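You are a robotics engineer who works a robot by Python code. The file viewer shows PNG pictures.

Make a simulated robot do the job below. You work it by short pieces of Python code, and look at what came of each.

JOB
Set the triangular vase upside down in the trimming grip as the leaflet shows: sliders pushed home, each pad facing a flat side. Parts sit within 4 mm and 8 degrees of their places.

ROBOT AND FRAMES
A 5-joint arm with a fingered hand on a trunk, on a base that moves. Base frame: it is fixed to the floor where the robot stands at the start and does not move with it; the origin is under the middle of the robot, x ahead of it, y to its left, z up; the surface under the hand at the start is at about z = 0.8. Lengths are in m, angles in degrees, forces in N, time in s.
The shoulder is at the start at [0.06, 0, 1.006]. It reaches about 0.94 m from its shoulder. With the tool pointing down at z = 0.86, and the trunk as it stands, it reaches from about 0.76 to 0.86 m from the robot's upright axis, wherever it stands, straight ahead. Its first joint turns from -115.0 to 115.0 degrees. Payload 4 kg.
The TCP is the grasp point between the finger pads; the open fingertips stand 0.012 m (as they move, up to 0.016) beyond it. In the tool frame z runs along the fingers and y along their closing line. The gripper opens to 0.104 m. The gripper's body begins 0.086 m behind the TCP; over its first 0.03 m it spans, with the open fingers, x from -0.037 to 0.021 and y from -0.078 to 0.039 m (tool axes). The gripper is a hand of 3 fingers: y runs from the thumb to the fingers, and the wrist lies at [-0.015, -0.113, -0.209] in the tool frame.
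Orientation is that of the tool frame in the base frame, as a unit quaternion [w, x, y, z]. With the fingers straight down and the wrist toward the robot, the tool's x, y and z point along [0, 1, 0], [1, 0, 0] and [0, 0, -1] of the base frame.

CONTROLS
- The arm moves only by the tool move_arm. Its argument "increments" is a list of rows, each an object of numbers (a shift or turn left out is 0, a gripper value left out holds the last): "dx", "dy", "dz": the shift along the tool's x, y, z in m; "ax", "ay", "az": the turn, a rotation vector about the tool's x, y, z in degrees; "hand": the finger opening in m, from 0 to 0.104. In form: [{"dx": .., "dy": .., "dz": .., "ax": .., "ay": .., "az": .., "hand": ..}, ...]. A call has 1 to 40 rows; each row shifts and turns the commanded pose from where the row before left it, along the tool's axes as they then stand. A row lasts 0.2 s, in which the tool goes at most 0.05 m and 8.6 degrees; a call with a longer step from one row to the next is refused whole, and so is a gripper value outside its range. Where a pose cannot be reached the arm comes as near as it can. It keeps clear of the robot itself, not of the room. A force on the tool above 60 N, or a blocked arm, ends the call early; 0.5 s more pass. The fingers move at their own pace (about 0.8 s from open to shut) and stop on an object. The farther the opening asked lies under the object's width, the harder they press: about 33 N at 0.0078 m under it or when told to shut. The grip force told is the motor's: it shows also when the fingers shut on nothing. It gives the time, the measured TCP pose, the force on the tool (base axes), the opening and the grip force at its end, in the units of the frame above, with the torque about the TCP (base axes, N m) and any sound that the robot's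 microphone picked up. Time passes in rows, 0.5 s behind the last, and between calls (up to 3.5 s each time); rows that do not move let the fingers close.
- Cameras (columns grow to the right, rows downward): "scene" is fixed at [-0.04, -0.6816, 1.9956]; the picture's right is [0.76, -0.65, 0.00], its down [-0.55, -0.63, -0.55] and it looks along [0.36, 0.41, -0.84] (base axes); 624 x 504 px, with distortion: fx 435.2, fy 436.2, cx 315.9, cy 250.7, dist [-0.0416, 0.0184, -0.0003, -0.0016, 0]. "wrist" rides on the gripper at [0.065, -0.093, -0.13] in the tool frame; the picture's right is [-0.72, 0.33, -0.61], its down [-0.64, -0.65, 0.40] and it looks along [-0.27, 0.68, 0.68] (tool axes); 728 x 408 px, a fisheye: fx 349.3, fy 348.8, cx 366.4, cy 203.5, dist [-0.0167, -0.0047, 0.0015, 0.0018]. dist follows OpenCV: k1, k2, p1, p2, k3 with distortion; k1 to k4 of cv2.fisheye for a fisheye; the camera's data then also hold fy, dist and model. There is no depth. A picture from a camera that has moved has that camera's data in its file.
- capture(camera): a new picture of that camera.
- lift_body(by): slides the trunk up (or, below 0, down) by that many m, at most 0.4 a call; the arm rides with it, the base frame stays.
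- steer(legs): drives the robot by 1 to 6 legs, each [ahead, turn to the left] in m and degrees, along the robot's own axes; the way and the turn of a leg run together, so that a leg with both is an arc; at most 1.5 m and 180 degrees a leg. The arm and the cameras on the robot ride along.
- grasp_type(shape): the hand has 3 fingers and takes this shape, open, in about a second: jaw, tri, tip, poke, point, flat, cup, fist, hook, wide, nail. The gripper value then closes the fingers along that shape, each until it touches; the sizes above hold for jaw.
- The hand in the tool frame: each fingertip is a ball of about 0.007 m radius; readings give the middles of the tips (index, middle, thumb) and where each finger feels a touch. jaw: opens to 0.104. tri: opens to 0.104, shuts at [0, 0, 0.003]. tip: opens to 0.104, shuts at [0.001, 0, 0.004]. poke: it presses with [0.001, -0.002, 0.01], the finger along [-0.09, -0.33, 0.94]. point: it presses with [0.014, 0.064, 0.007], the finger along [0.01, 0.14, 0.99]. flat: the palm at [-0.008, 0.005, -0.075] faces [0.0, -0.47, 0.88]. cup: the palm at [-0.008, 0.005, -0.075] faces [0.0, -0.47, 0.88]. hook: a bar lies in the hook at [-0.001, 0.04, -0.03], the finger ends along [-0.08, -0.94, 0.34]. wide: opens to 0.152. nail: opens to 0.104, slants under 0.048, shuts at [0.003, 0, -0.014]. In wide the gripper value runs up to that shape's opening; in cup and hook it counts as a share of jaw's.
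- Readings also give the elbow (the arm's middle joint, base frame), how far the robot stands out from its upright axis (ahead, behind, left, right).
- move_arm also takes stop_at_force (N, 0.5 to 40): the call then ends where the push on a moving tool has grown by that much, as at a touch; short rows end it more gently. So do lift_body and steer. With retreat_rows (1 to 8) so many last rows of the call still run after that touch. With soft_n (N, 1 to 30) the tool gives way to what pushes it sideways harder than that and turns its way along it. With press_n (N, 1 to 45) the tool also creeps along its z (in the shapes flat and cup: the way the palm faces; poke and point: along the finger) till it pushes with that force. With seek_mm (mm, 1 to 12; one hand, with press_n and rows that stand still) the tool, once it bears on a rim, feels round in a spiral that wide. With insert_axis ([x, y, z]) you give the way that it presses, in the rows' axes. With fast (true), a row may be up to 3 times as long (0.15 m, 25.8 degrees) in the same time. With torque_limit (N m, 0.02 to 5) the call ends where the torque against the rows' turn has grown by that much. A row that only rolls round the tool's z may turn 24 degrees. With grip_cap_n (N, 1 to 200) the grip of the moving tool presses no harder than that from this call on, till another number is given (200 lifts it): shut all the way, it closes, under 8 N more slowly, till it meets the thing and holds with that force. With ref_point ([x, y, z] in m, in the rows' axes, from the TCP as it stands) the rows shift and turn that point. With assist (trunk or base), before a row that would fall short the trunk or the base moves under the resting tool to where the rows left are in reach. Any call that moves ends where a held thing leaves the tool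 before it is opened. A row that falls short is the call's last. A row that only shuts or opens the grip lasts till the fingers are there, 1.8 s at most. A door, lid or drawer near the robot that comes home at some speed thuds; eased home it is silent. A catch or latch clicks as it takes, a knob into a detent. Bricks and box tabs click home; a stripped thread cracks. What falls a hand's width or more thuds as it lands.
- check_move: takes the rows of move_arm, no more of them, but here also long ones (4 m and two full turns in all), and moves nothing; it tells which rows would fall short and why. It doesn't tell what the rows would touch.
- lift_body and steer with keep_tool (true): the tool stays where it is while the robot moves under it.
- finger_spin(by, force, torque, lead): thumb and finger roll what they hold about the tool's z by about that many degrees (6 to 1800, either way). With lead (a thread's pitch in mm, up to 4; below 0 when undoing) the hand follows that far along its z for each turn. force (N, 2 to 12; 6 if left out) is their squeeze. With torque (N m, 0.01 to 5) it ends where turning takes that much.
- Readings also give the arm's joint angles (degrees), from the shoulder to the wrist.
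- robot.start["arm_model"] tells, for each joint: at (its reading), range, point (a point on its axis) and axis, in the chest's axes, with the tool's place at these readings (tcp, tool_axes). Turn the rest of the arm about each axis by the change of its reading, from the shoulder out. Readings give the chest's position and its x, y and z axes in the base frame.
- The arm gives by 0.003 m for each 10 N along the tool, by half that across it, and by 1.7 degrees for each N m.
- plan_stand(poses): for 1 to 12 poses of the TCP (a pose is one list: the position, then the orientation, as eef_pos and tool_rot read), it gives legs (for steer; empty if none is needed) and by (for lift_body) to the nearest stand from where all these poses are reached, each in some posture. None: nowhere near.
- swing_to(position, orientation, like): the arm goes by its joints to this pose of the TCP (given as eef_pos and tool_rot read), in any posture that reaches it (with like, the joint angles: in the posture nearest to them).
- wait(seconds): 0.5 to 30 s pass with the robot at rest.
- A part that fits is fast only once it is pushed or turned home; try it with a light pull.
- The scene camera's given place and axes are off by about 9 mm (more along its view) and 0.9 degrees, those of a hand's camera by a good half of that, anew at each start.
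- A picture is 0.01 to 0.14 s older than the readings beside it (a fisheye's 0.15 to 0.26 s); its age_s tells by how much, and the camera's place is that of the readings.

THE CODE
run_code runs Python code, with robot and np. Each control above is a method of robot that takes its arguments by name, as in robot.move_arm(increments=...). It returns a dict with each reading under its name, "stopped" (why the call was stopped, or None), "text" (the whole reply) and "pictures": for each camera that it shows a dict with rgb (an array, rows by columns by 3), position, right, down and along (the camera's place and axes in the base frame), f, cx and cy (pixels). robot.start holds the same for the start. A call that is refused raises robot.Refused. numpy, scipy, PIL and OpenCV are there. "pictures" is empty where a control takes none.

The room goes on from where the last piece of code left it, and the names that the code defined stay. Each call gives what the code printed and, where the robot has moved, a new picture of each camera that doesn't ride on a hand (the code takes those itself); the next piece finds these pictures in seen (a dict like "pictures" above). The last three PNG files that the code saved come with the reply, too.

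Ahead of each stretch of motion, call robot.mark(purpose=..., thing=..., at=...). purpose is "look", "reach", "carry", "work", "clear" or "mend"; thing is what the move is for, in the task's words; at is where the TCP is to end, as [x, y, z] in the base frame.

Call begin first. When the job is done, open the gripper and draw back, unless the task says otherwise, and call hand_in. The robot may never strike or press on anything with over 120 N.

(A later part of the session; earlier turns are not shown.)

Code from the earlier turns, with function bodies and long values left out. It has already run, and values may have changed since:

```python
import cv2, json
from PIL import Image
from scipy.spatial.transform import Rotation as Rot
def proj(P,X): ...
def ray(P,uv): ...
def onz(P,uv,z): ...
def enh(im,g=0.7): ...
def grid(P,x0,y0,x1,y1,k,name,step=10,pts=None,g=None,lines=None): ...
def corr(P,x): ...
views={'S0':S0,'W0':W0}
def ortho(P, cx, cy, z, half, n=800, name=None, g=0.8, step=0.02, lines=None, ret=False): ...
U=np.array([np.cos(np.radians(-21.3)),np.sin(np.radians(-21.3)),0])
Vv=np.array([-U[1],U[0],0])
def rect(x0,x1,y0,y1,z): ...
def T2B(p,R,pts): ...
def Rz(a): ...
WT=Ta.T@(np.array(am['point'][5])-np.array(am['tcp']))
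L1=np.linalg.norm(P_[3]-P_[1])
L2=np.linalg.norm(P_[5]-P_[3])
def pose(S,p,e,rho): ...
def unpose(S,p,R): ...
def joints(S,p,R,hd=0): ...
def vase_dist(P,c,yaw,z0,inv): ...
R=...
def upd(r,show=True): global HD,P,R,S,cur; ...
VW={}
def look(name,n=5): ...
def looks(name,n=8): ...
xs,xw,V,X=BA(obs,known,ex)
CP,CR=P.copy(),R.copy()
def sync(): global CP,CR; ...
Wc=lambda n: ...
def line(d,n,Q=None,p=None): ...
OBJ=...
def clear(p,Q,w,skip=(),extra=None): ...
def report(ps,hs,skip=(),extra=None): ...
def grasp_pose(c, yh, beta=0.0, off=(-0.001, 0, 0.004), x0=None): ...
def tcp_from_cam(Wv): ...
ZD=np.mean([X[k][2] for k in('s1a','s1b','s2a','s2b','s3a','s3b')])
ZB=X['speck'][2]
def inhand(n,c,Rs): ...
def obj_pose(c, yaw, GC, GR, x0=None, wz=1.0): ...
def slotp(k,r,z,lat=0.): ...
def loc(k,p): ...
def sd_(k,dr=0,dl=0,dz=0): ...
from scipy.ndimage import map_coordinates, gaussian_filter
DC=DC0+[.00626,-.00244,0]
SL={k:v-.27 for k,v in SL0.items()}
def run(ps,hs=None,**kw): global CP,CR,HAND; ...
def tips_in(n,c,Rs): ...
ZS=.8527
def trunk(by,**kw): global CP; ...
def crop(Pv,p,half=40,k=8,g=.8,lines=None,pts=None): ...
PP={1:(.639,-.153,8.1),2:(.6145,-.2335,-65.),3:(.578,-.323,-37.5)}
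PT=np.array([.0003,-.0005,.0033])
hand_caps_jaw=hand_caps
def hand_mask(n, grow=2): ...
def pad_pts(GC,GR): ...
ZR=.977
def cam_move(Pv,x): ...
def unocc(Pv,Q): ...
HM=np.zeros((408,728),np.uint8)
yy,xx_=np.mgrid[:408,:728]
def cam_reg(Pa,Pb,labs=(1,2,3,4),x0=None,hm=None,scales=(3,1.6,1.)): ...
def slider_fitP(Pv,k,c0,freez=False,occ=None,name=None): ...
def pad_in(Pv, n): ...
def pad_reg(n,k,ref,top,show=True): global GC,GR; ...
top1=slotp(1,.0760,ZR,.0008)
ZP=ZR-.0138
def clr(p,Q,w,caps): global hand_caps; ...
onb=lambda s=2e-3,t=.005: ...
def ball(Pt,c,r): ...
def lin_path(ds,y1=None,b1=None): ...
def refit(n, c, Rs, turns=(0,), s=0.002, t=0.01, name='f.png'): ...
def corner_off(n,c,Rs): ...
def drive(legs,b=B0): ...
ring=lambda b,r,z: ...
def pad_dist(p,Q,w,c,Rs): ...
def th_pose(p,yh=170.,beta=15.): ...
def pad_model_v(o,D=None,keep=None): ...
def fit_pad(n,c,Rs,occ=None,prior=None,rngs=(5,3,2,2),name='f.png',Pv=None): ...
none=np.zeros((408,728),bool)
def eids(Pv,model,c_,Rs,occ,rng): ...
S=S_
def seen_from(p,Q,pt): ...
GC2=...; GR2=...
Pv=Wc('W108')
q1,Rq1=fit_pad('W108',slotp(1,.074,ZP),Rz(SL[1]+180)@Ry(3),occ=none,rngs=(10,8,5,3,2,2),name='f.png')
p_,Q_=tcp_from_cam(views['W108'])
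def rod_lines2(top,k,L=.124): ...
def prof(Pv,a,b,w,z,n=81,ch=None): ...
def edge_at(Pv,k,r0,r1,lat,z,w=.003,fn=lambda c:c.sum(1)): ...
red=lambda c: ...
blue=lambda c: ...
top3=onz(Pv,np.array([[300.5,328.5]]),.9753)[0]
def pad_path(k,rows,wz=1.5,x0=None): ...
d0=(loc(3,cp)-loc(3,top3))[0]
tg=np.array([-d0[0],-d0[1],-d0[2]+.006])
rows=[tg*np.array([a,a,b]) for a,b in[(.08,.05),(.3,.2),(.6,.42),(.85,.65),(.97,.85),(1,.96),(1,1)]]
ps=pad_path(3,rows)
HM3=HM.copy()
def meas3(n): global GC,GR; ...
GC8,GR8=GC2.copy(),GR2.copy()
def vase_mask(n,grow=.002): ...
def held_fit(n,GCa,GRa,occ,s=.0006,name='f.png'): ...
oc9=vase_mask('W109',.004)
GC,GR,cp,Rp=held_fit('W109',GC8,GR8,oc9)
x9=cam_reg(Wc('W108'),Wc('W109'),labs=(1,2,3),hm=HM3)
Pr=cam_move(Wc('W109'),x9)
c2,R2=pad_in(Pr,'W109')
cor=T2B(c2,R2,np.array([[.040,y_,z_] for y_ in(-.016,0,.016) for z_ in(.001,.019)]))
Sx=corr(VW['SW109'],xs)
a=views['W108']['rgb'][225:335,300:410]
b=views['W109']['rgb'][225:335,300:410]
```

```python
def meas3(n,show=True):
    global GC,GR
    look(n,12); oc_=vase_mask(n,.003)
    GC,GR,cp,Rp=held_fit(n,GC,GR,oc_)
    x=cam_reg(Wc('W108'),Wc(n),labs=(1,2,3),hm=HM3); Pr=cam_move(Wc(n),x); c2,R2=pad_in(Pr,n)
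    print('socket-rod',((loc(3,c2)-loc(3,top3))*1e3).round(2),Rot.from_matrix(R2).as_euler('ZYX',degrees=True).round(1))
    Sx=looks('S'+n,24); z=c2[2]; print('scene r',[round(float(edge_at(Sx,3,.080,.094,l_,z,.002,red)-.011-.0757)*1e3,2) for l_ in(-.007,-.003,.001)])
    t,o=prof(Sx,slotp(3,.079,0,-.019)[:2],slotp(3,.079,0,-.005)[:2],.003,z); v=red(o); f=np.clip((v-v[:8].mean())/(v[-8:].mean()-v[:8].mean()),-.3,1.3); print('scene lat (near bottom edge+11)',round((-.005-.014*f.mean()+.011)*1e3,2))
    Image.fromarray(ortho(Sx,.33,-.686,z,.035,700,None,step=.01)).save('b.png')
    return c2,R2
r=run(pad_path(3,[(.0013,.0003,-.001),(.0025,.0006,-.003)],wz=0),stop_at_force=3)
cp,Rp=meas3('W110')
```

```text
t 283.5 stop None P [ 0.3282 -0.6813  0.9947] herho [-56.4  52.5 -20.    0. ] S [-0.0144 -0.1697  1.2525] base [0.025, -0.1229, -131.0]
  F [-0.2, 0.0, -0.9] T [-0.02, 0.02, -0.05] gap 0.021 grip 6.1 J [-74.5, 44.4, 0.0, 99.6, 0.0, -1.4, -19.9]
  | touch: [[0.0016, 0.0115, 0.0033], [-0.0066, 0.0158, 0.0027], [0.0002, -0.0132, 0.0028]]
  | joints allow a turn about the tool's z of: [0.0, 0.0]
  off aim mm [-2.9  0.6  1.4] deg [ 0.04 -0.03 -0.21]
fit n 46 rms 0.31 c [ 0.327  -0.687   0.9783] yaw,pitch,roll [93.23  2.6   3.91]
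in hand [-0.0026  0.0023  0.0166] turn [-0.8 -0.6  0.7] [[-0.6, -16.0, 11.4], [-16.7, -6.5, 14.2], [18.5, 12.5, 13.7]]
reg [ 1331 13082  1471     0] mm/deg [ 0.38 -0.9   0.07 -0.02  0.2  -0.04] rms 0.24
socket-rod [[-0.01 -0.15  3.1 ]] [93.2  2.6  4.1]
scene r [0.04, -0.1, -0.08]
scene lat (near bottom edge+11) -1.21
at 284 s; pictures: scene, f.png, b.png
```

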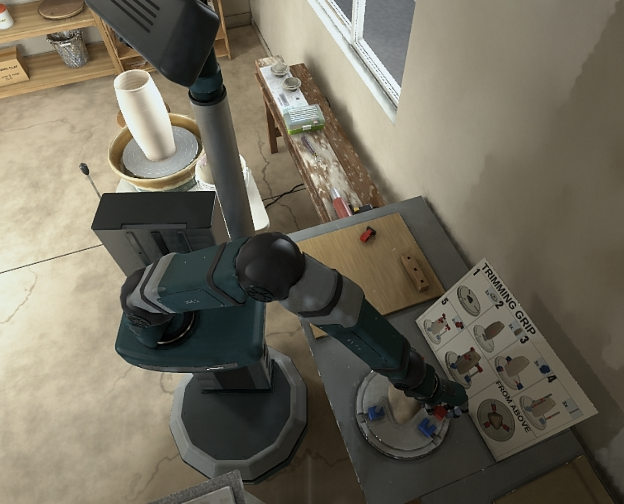

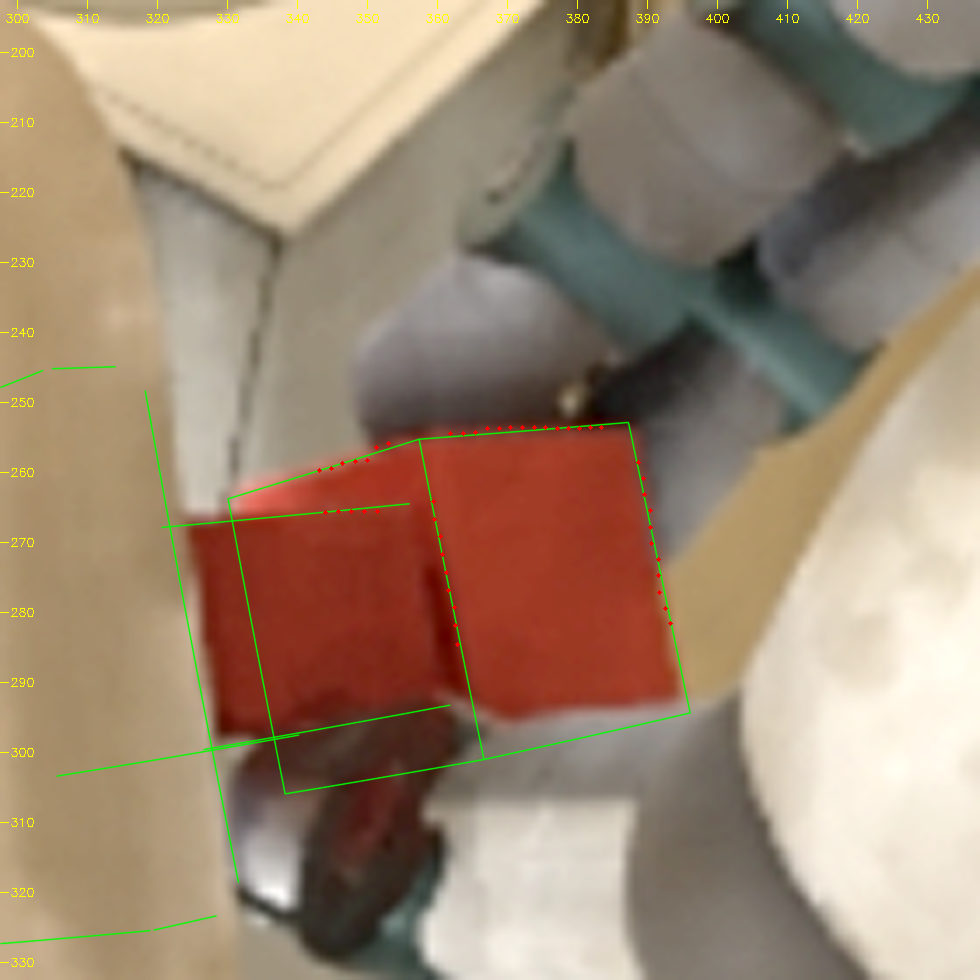

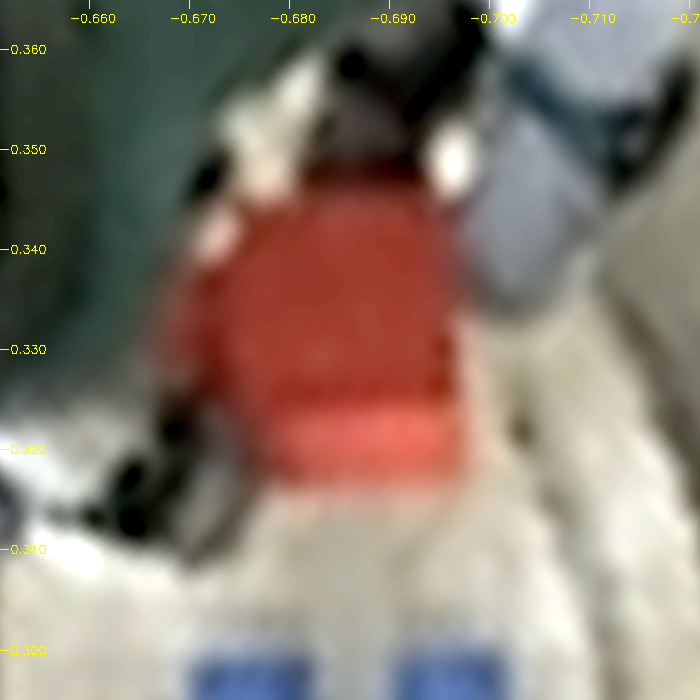

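```python
import inspect
robot.mark(purpose='carry',thing='second pad onto its rod',at=[0.329,-0.683,0.978])
r=trunk(-.007,stop_at_force=2.5)
c2,R2=meas3('W111')
print(cur['fingertips'],cur.get('touch'))
```

```text
t 284.6 stop None P [ 0.3291 -0.6809  0.9875] herho [-56.2  52.5 -19.8  -0.1] S [-0.0142 -0.1706  1.2473] base [0.025, -0.1229, -131.0]
  F [0.1, -0.4, -0.7] T [-0.02, 0.02, 0.0] gap 0.0215 grip 5.8 J [-74.5, 44.4, 0.0, 99.6, 0.0, -1.5, -20.0]
  | touch: [[0.003, 0.0105, 0.0043], [-0.0065, 0.0148, 0.0028], [0.0003, -0.0141, 0.0027]]
trunk moved -0.0052
  vs tracked [-2.   1.   1.2]
fit n 34 rms 0.28 c [ 0.3275 -0.6874  0.9716] yaw,pitch,roll [89.36  2.38  3.53]
in hand [-0.002   0.0026  0.0167] turn [-0.2 -0.5 -3.9] [[0.3, -15.4, 11.5], [-16.4, -7.1, 14.4], [17.8, 14.1, 12.6]]
reg [ 1199 12479  1453     0] mm/deg [ 0.43  0.33 -1.5  -0.11  0.15 -0.13] rms 0.25
socket-rod [[-0.67  0.34 -5.01]] [89.2  2.5  3.7]
scene r [-0.64, -0.77, -0.8]
scene lat (near bottom edge+11) -0.78
[[0.0064, 0.0143, 0.0039], [-0.012, 0.0185, 0.0035], [0.001, -0.0197, 0.0036]] [[0.003, 0.0105, 0.0043], [-0.0065, 0.0148, 0.0028], [0.0003, -0.0141, 0.0027]]
at 285 s; pictures: scene, f.png, b.png
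```

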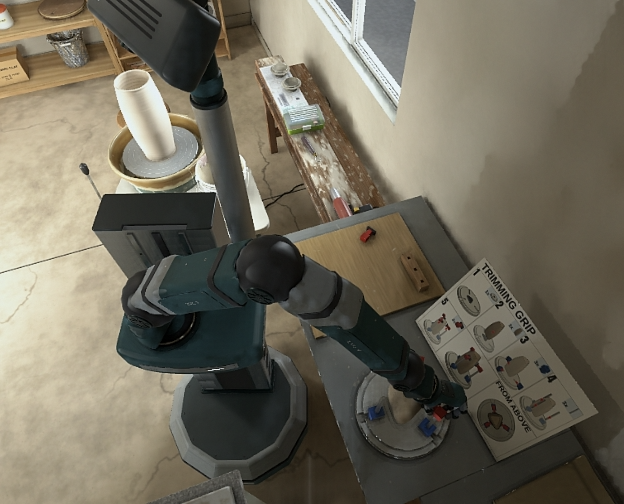

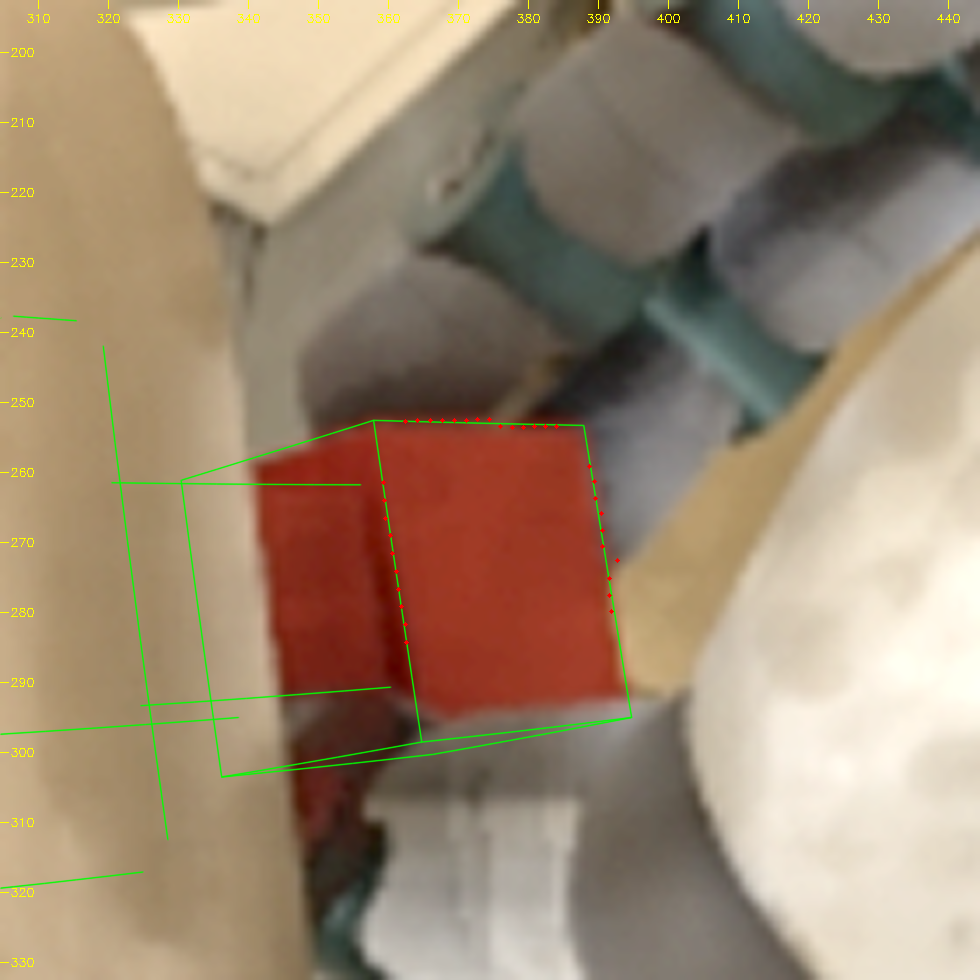

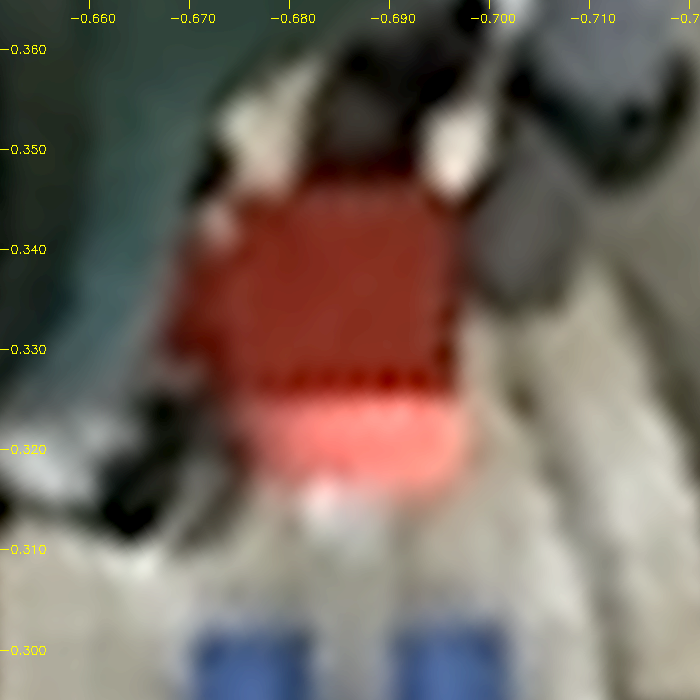

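```python
ps=pad_path(3,[(.0006,0,-.002),(.0012,0,-.0045),(.0018,0,-.007),(.002,0,-.0095)],wz=0)
print([clr(p,Q,.021,hand_caps_jaw) for p,Q in ps])
r=run(ps,stop_at_force=3)
c2,R2=meas3('W112')
print(cur['fingertips'],cur.get('touch'))
```

```text
[(np.float64(9.8), array([ 0.   , -0.029, -0.05 ])), (np.float64(9.5), array([ 0.   , -0.029, -0.05 ])), (np.float64(9.4), array([ 0.   , -0.029, -0.05 ])), (np.float64(9.3), array([ 0.   , -0.029, -0.05 ]))]
t 285.6 stop None P [ 0.3292 -0.6835  0.9799] herho [-56.4  52.5 -20.    0. ] S [-0.0142 -0.1706  1.2474] base [0.025, -0.1229, -131.0]
  F [1.6, 1.0, 1.7] T [0.07, 0.01, 0.04] gap 0.0218 grip 6.4 J [-74.4, 45.7, 0.0, 98.9, 0.0, -2.1, -20.0]
  | touch: [[0.0035, 0.0105, 0.0035], [-0.0062, 0.0157, 0.0023], [0.0, -0.0138, 0.0027]]
  | joints allow a turn about the tool's z of: [0.0, 0.0]
  off aim mm [-1.9  0.4  3.1] deg [ 0.03 -0.01 -0.12]
fit n 20 rms 0.22 c [ 0.3282 -0.6888  0.9651] yaw,pitch,roll [87.99  2.36  3.41]
in hand [-0.0019  0.0026  0.0166] turn [-0.1 -0.3 -1.3] [[0.6, -15.4, 11.4], [-16.2, -7.4, 14.4], [17.6, 14.5, 12.5]]
reg [ 1075 11803  1496     0] mm/deg [-0.37 -0.7  -0.76  0.06  0.14 -0.08] rms 0.26
socket-rod [[  1.36   0.31 -11.13]] [87.9  2.3  3.6]
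scene r [1.59, 1.48, 1.64]
scene lat (near bottom edge+11) -0.61
[[0.0064, 0.0143, 0.0039], [-0.012, 0.0185, 0.0035], [0.001, -0.0197, 0.0036]] [[0.0035, 0.0105, 0.0035], [-0.0062, 0.0157, 0.0023], [0.0, -0.0138, 0.0027]]
at 286 s; pictures: scene, f.png, b.png
```

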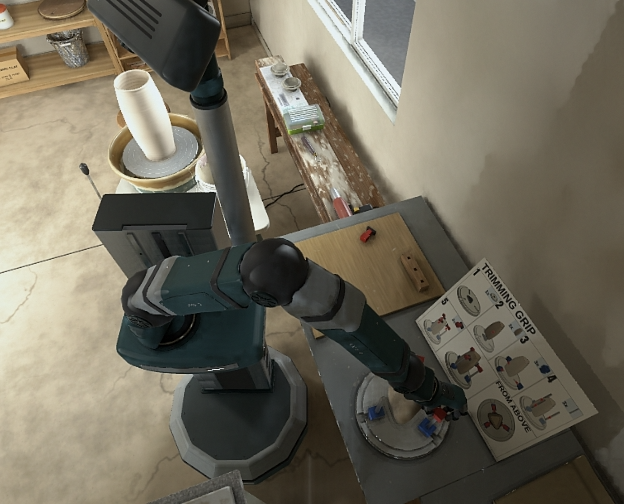

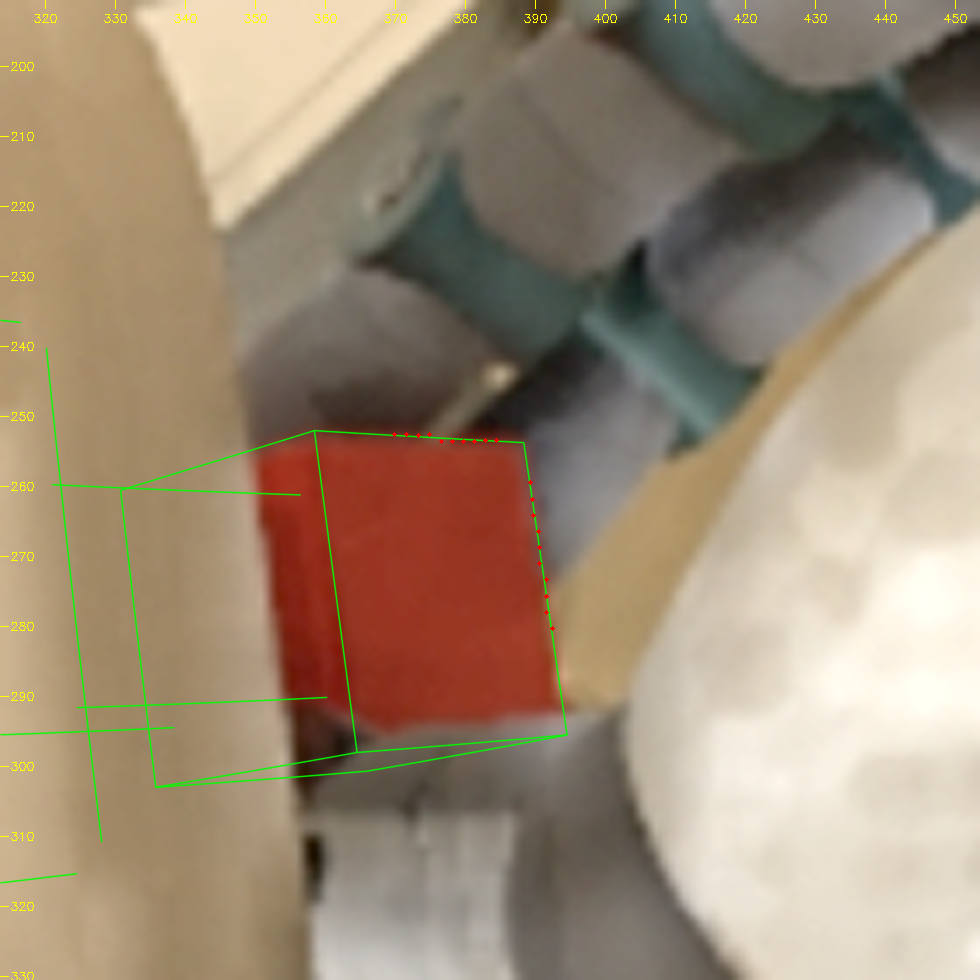

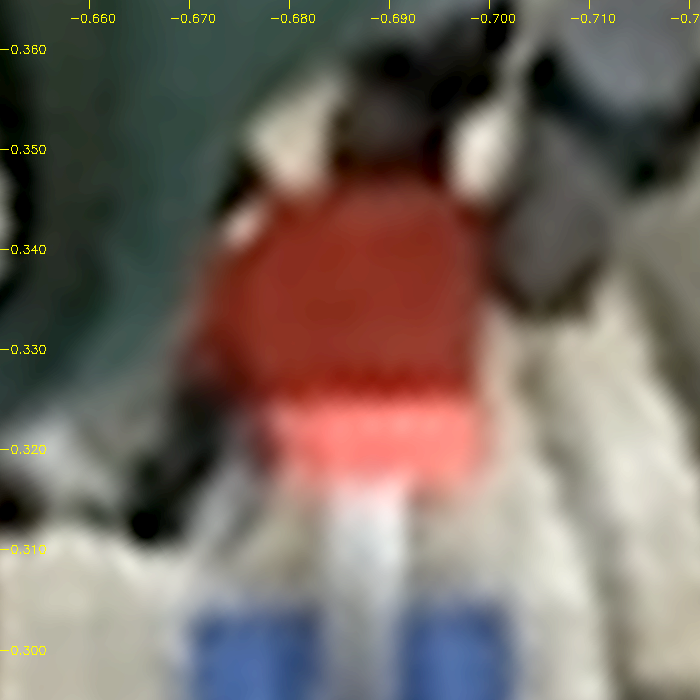

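```python
robot.mark(purpose='work',thing='press the second pad home on its rod',at=[0.3295,-0.6835,0.977])
ax=(R.T@np.array([.08,0,-1.])); ax/=np.linalg.norm(ax)
try:
    r=upd(robot.move_arm(increments=[{'dz':0}]*4,press_n=4.5,insert_axis=ax.tolist()))
except robot.Refused as e:
    print('refused',e)
    r=upd(robot.move_arm(increments=[{'dz':0}]*4,press_n=4.5))
sync()
c2,R2=meas3('W113')
print(cur['fingertips'],cur.get('touch'))
```

```text
t 286.6 stop None P [ 0.3293 -0.6832  0.9795] herho [-56.3  52.5 -20.   -0.1] S [-0.0144 -0.1702  1.2474] base [0.025, -0.1229, -131.0]
  F [0.6, 0.3, 4.6] T [-0.01, 0.02, 0.01] gap 0.0211 grip 5.9 J [-74.4, 45.8, 0.0, 98.9, 0.0, -2.2, -20.0]
  | mean force: [0.06, -0.05, 3.83]
  | touch: [[0.0027, 0.0114, 0.0034], [-0.0071, 0.0147, 0.0035], [0.0002, -0.0141, 0.0036]]
  | joints allow a turn about the tool's z of: [0.0, 0.0]
fit n 21 rms 0.25 c [ 0.3281 -0.689   0.9653] yaw,pitch,roll [88.81  2.61  3.11]
in hand [-0.0025  0.0028  0.0162] turn [-0.3  0.3  0.8] [[0.9, -15.6, 10.9], [-15.9, -7.5, 13.8], [18.2, 14.1, 12.2]]
reg [ 1077 11802  1494     0] mm/deg [ 0.29 -1.47 -1.75  0.08  0.21 -0.07] rms 0.27
socket-rod [[  2.29   0.76 -11.98]] [88.7  2.5  3.3]
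scene r [1.57, 1.46, 1.49]
scene lat (near bottom edge+11) -0.3
[[0.0064, 0.0143, 0.0039], [-0.012, 0.0185, 0.0035], [0.001, -0.0197, 0.0036]] [[0.0027, 0.0114, 0.0034], [-0.0071, 0.0147, 0.0035], [0.0002, -0.0141, 0.0036]]
at 287 s; pictures: scene, f.png, b.png
```

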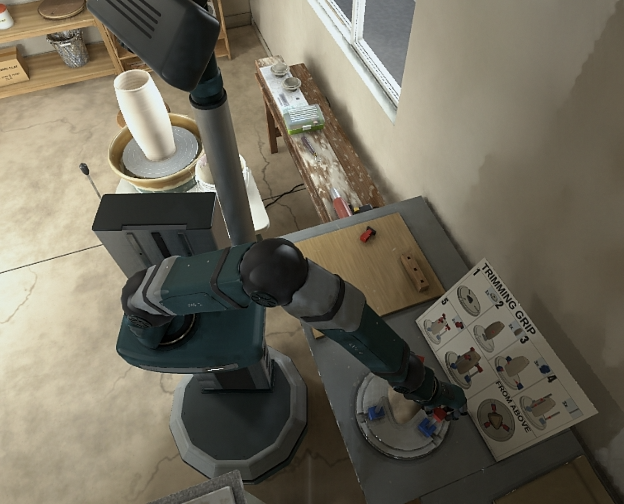

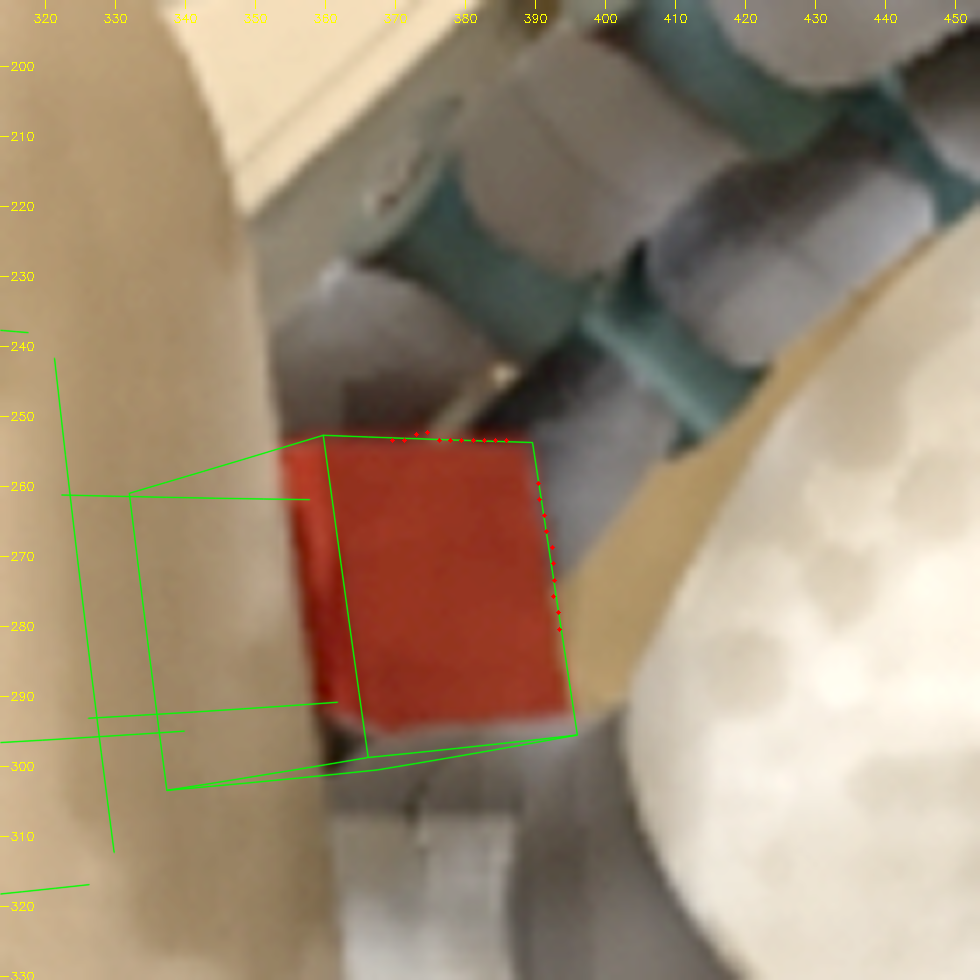

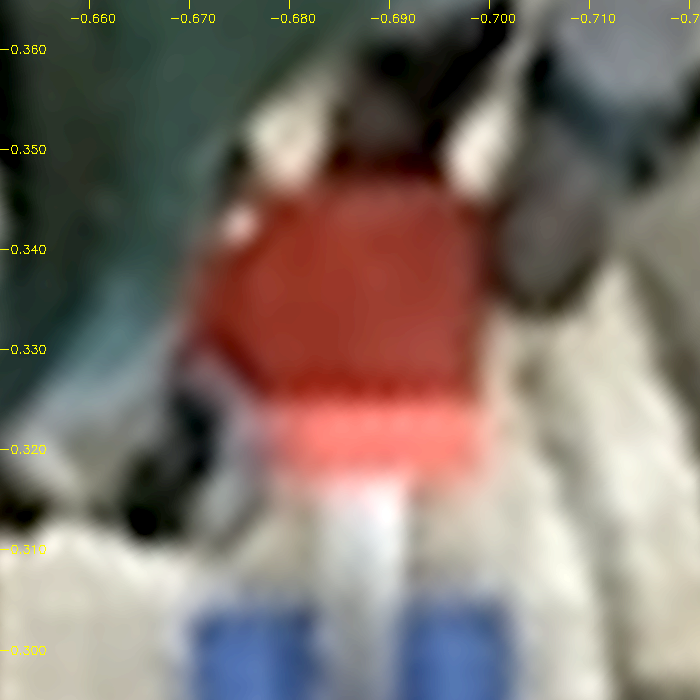

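```python
print(top1,top3,loc(3,top3),loc(3,c2))
for w in(.021,.028,.032,.034,.038):
    print(w,clr(P,R,w,hand_caps_jaw),pad_dist(P,R,w,c2,R2))
for dz,do in[(.005,0),(.01,0),(.02,.001),(.03,.002),(.05,.004),(.07,.006)]:
    p=P+sd_(3,do,0,dz); print(dz,clr(p,R,.033,hand_caps_jaw),pad_dist(p,R,.033,c2,R2),clear(p,R,.033,skip=('R3','S3')))
print(OBJ.keys())
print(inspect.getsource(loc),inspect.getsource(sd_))
```

```text
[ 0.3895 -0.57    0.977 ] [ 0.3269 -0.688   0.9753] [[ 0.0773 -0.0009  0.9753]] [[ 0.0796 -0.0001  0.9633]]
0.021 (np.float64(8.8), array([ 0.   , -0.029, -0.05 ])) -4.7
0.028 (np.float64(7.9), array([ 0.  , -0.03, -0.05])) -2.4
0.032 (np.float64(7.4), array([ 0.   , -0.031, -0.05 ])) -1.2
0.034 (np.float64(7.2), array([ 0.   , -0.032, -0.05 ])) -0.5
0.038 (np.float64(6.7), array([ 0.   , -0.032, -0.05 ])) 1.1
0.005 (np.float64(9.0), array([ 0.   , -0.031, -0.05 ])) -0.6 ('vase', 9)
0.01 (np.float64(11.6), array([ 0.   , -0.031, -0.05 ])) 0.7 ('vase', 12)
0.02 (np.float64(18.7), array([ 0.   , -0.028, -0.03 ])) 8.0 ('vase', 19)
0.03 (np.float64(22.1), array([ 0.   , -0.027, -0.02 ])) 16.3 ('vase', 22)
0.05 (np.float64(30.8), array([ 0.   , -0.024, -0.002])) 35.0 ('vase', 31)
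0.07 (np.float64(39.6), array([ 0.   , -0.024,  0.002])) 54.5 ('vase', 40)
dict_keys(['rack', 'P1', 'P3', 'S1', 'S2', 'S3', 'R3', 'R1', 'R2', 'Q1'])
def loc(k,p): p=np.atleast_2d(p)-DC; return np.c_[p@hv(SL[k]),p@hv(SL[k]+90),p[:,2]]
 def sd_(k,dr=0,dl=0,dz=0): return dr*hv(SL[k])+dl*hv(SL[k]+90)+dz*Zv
at 287 s; pictures: none, as the robot has not moved
```

```python
cH=P+R@GC; RH=R@GR
print([(w,pad_dist(P,R,w,cH,RH)) for w in(.021,.03,.034,.038)])
robot.mark(purpose='clear',thing='second pad',at=(P+sd_(3,.004,0,.06)).tolist())
ps=line((0,0,.0006),2)
r=run(ps,[.034,.034])
print(cur['fingertips'],cur.get('touch'))
look('W114',12); Sx=looks('SW114',24)
x=cam_reg(Wc('W108'),Wc('W114'),labs=(1,2,3),hm=HM3); Pr=cam_move(Wc('W114'),x)
Image.fromarray(ortho(Sx,.33,-.686,.9632,.035,700,None,step=.01)).save('b.png')
Image.fromarray(views['W114']['rgb'].astype(np.uint8)).resize((1456,816),Image.LANCZOS).save('a.png')
```

```text
[(0.021, np.float64(-3.7)), (0.03, np.float64(-0.9)), (0.034, np.float64(0.5)), (0.038, np.float64(2.1))]
t 287.9 stop None P [ 0.3297 -0.6822  0.9765] herho [-56.3  52.5 -19.9  -0. ] S [-0.0142 -0.1706  1.2474] base [0.025, -0.1229, -131.0]
  F [-0.5, 0.3, -0.3] T [0.03, -0.01, 0.02] gap 0.0347 grip 0.1 J [-74.5, 45.9, 0.0, 99.0, 0.0, -2.3, -20.0]
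  | joints allow a turn about the tool's z of: [0.0, 0.0]
  off aim mm [ 0.4  1.  -3.6] deg [ 0.1   0.01 -0.03]
[[0.0062, 0.0244, 0.0033], [-0.0101, 0.0241, 0.0029], [0.0001, -0.0255, 0.0034]] None
reg [ 1073 11524  1470     0] mm/deg [ 0.7  -1.01 -1.38  0.03  0.14 -0.08] rms 0.28
at 288 s; pictures: scene, b.png, a.png
```

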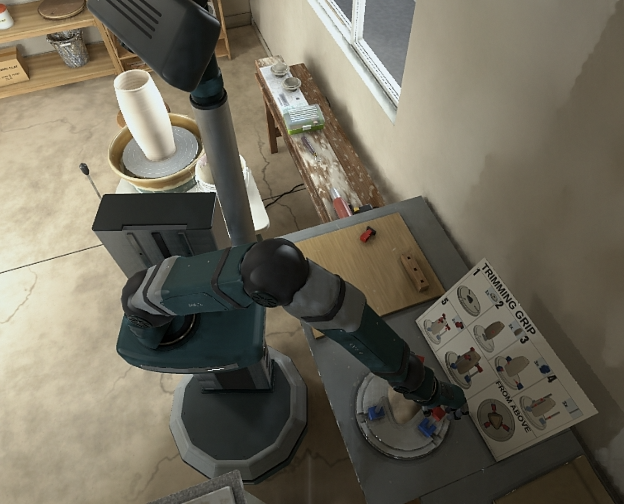

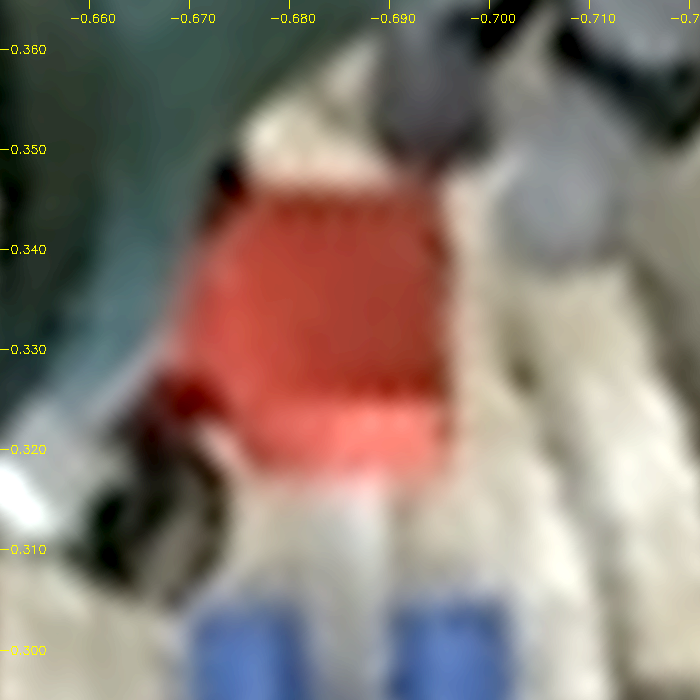

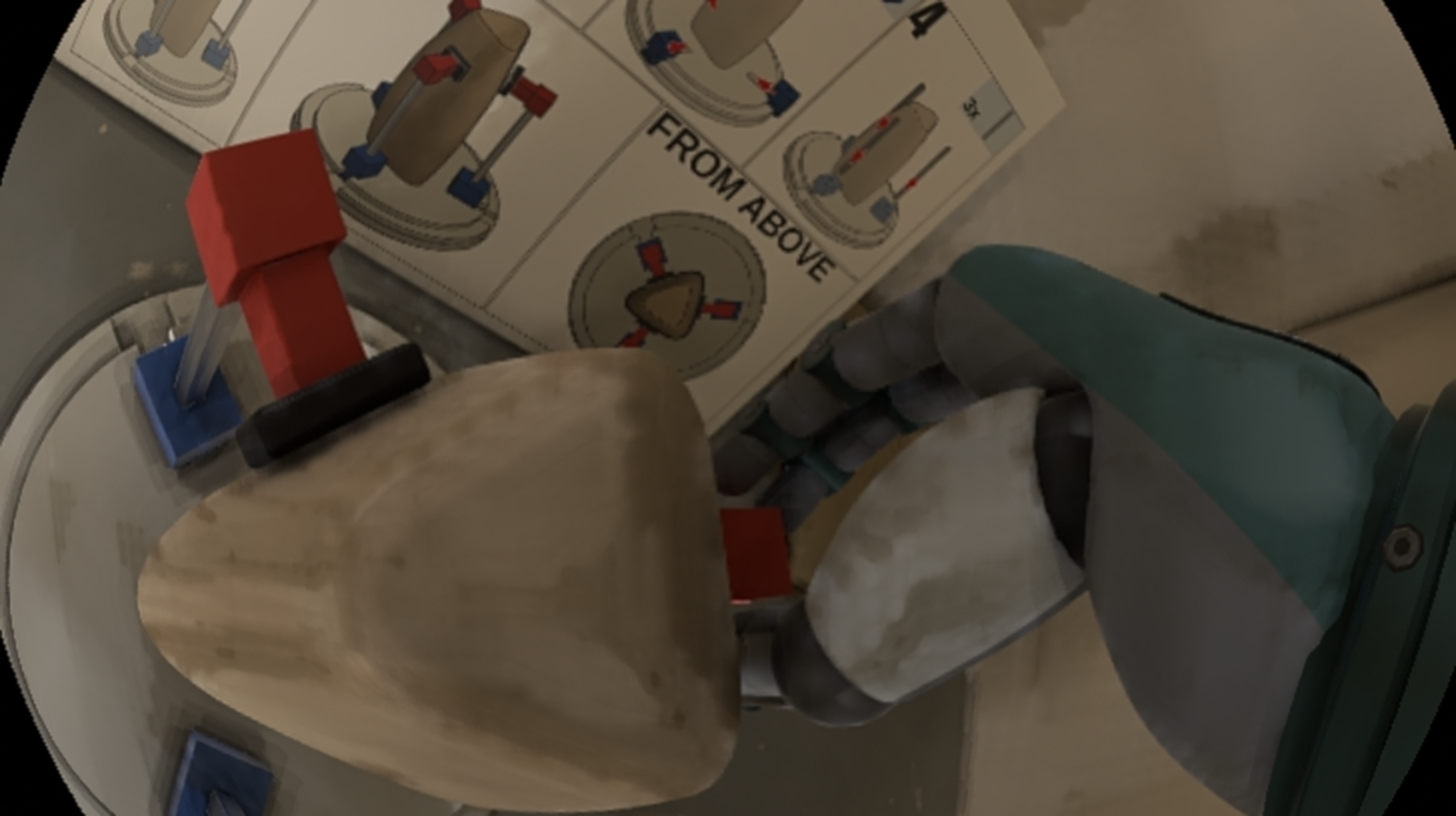

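```python
print(U,Vv,np.degrees(np.arctan2(U[1],U[0])))
print(list(VW.keys())[:80])
Image.fromarray(ortho(Sx,.35,.25,0.,.9,900,None,step=.1)).save('a.png')
Image.fromarray(np.clip(Sx['rgb'],0,255).astype(np.uint8)).crop((60,40,460,500)).resize((1000,1150),Image.LANCZOS).save('b.png')
Image.fromarray(robot.start['pictures']['scene']['rgb']).resize((1248,1008),Image.LANCZOS).save('c.png')
```

```text
[ 0.9317 -0.3633  0.    ] [0.3633 0.9317 0.    ] -21.3
['S1', 'S2', 'S4', 'S5', 'S7', 'S8', 'S10', 'S16', 'S17', 'S18', 'S27', 's46', 'S30', 'S31', 'S32', 'S41', 'S44', 'S50', 'SW51', 'SW52', 'SW53', 'SW54', 'SW55', 'SW56', 'S59', 'S68', 'S71', 'S74', 'S78', 'S86', 'S87', 'S100', 'S108', 'SW109', 'SW110', 'SW111', 'SW112', 'SW113', 'SW114']
at 288 s; pictures: a.png, b.png, c.png
```

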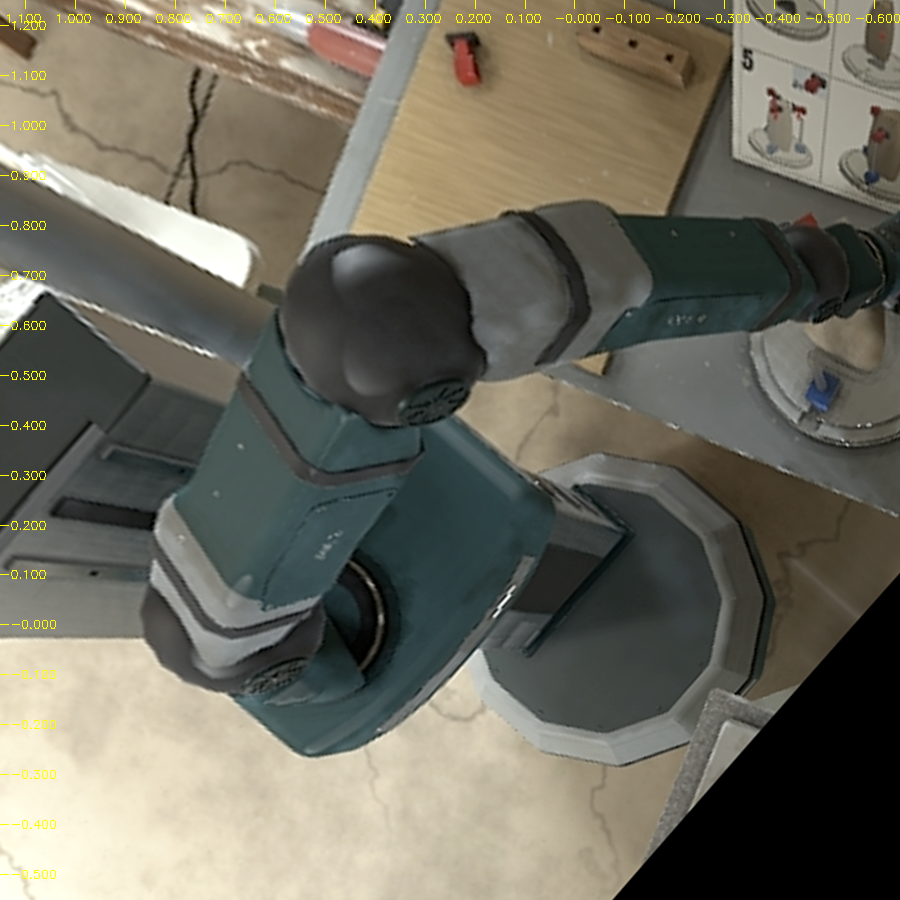

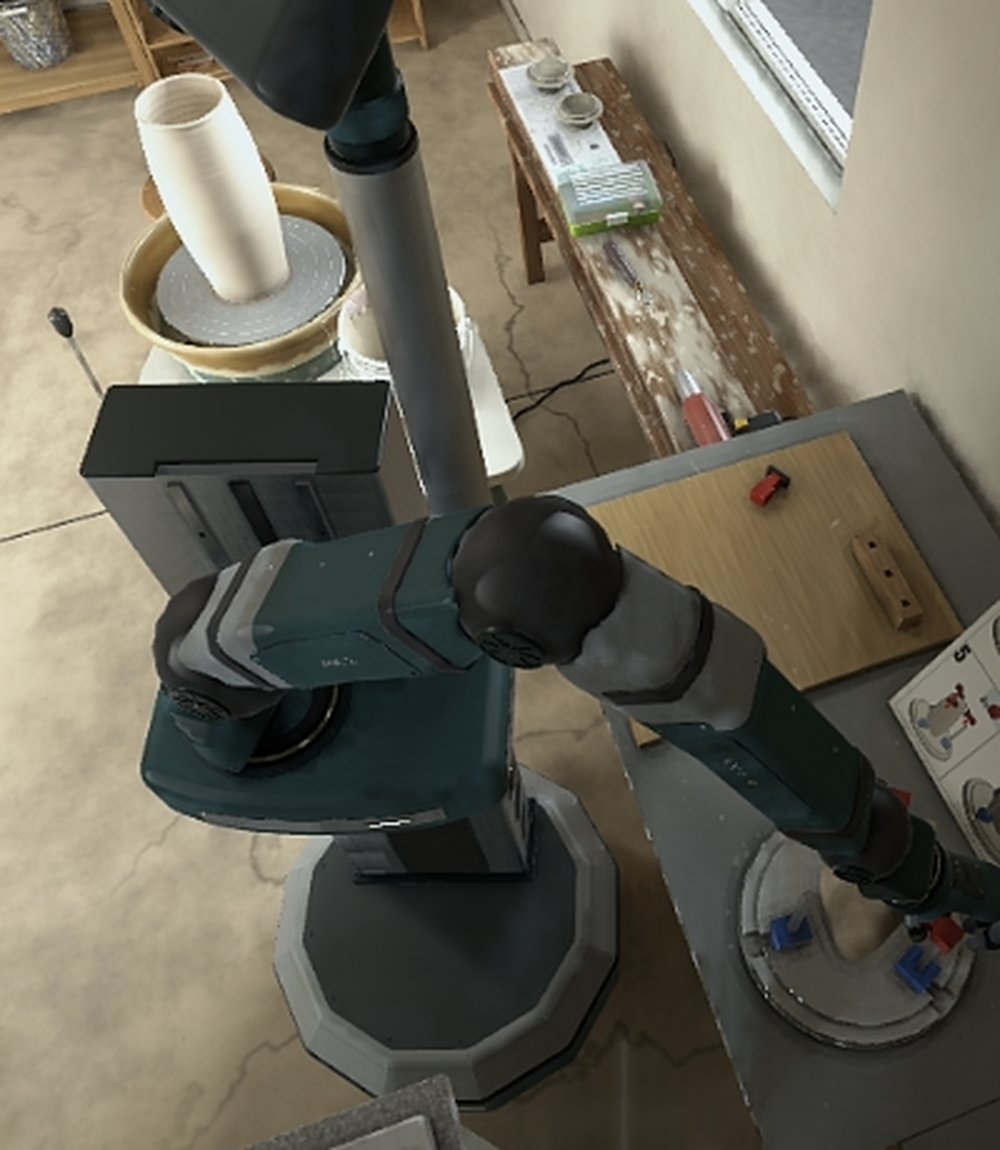

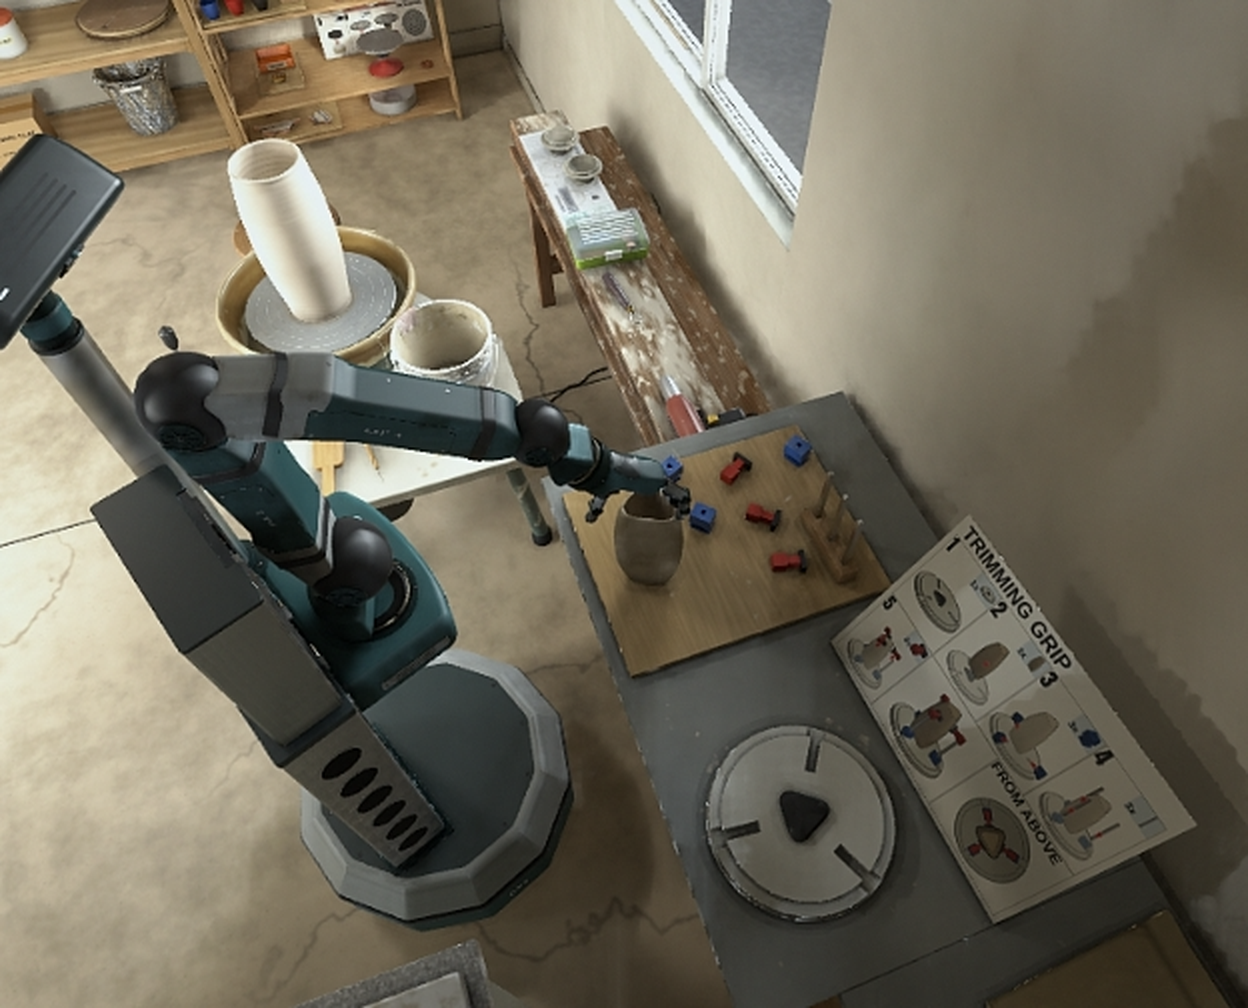

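```python
S0=corr(VW['S1'],xs)
uv=lambda p:(round(float(p@U),3),round(float(p@Vv),3))
for nm,px,z in[('wheel foot',(271.5,271),0.),('wheel top edge R',(259,231),.5),('wheel top edge L',(180,252),.5),('wheel top edge R',(259,231),.4),('wheel top edge L',(180,252),.4),('pedal',(198,258),.03),('table corner',(270.5,239.5),.8),('table edge',(363,502),.8),('cabinet',(236,471),.8),('cable',(277,199),0)]:
    print(nm,uv(np.array(onz(S0,px,z)).ravel()))
print(PT,PP,L1,L2,WT)
c1=np.array([.639,-.153,ZB+.0115]); c2t=slotp(2,.076,ZP+.0115); print(uv(c1),uv(c2t))
Sk=S.copy()
for us in(.09,.15):
  for vs in np.arange(-.1,.41,.05):
    S=us*U+vs*Vv+[0,0,1.2]
    import io,contextlib
    with contextlib.redirect_stdout(io.StringIO()):
        g1,Q1_=grasp_pose(c1,8.1-90,0,PT,[45,30]); g2,Q2_=grasp_pose(c2t,-118.17,0,PT,[45,30])
    yy=lambda Q:round(np.degrees(np.arctan2(Q[1,1],Q[0,1])),1); tl=lambda Q:round(np.degrees(np.arcsin(Q[2,0])),1)
    J1=joints(S,g1[:3],Q1_,-111); J2=joints(S,g2[:3],Q2_,-111)
    print('u %.2f v %.2f'%(us,vs),'pick',g1[3:].round(1),yy(Q1_),tl(Q1_),None if J1 is None else J1[0].round(),'| place',g2[3:].round(1),yy(Q2_),tl(Q2_),None if J2 is None else J2[0].round())
S=Sk
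```

```text
wheel foot (0.397, 0.572)
wheel top edge R (0.36, 0.477)
wheel top edge L (0.021, 0.488)
wheel top edge R (0.369, 0.552)
wheel top edge L (0.008, 0.563)
pedal (0.045, 0.771)
table corner (0.357, 0.204)
table edge (0.341, -0.617)
cabinet (0.07, -0.444)
cable (0.576, 1.043)
[ 0.0003 -0.0005  0.0033] {1: (0.639, -0.153, 8.1), 2: (0.6145, -0.2335, -65.0), 3: (np.float64(0.5654290921801878), np.float64(-0.3493473478961748), -55.9)} 0.341390773161783 0.35664764123711795 [-0.015  -0.1135 -0.2093]
(0.651, 0.09) (0.45, -0.442)
u 0.09 v -0.10 pick [ 1.4 88.9] -59.3 88.2 [-105.   89.   95.  -93.   89.] | place [24.4 70. ] -118.2 58.8 [-41.  42. 140. -68.  70.]
u 0.09 v -0.05 pick [ 1.5 88.9] -64.1 88.2 [-100.   89.   98.  -95.   89.] | place [31.6 62.4] -118.2 49.0 [-38.  37. 133. -49.  62.]
u 0.09 v 0.00 pick [ 1.5 88.9] -69.0 88.2 [-95.  89.  99. -96.  89.] | place [35.9 56.9] -118.2 42.7 [-35.  37. 125. -36.  57.]
u 0.09 v 0.05 pick [ 1.5 88.9] -74.1 88.1 [-90.  89. 100. -97.  89.] | place [38.9 52.6] -118.2 38.2 [-32.  40. 115. -26.  53.]
u 0.09 v 0.10 pick [ 1.5 88.9] -79.2 88.1 [-85.  89. 100. -97.  89.] | place [41.1 49. ] -118.2 34.7 [-30.  43. 105. -17.  49.]
u 0.09 v 0.15 pick [19.4 74.6] -81.9 65.4 [-79.  75. 111. -77.  75.] | place [42.7 45.9] -118.2 31.9 [-28.  48.  94.  -9.  46.]
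u 0.09 v 0.20 pick [31.  63.1] -81.9 49.8 [-74.  66. 113. -58.  63.] | place [44.  43.4] -118.2 29.6 [-26.  53.  81.  -0.  43.]
u 0.09 v 0.25 pick [37.4 54.8] -81.9 40.5 [-70.  63. 110. -46.  55.] | place [45.  41.1] -118.2 27.7 [-24.  61.  65.   9.  41.]
u 0.09 v 0.30 pick [41.6 48. ] -81.9 33.7 [-65.  62. 106. -36.  48.] | place [45.8 39.1] -118.2 26.1 [-23.  72.  43.  21.  39.]
u 0.09 v 0.35 pick [44.6 42. ] -81.9 28.5 [-61.  62. 101. -28.  42.] | place [46.5 37.4] -118.2 24.7 None
u 0.09 v 0.40 pick [46.8 36.7] -81.9 24.2 [-58.  63.  94. -20.  37.] | place [47.1 35.8] -118.2 23.5 None
u 0.15 v -0.10 pick [ 1.6 88.8] -57.6 88.0 [-106.   89.  104. -101.   89.] | place [34.6 58.7] -118.2 44.7 [-36.  32. 146. -53.  59.]
u 0.15 v -0.05 pick [ 1.6 88.8] -62.9 88.0 [-101.   89.  106. -104.   89.] | place [38.5 53.1] -118.2 38.7 [-33.  31. 138. -40.  53.]
u 0.15 v 0.00 pick [ 1.6 88.8] -68.4 87.9 [ -96.   90.  108. -106.   89.] | place [41.2 48.7] -118.2 34.4 [-30.  33. 129. -30.  49.]
u 0.15 v 0.05 pick [ 1.7 88.8] -74.1 87.9 [ -90.   90.  108. -107.   89.] | place [43.1 45.1] -118.2 31.2 [-27.  36. 119. -22.  45.]
u 0.15 v 0.10 pick [ 1.7 88.7] -79.8 87.9 [ -84.   90.  109. -107.   89.] | place [44.5 42.2] -118.2 28.6 [-25.  40. 109. -14.  42.]
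u 0.15 v 0.15 pick [23.2 71.2] -81.9 60.5 [-78.  72. 122. -81.  71.] | place [45.6 39.6] -118.2 26.5 [-23.  44.  98.  -7.  40.]
u 0.15 v 0.20 pick [33.7 59.8] -81.9 46.0 [-73.  64. 123. -63.  60.] | place [46.5 37.4] -118.2 24.7 [-22.  50.  86.   1.  37.]
u 0.15 v 0.25 pick [39.7 51.4] -81.9 37.0 [-68.  60. 120. -51.  51.] | place [47.2 35.6] -118.2 23.3 [-20.  57.  71.   9.  36.]
u 0.15 v 0.30 pick [43.5 44.3] -81.9 30.4 [-63.  58. 116. -41.  44.] | place [47.8 33.9] -118.2 22.0 [-19.  67.  52.  20.  34.]
u 0.15 v 0.35 pick [46.2 38.1] -81.9 25.3 [-59.  58. 111. -32.  38.] | place [48.2 32.4] -118.2 20.9 None
u 0.15 v 0.40 pick [48.1 32.7] -81.9 21.1 [-55.  59. 105. -25.  33.] | place [48.6 31.1] -118.2 20.0 None
at 288 s; pictures: none, as the robot has not moved
```

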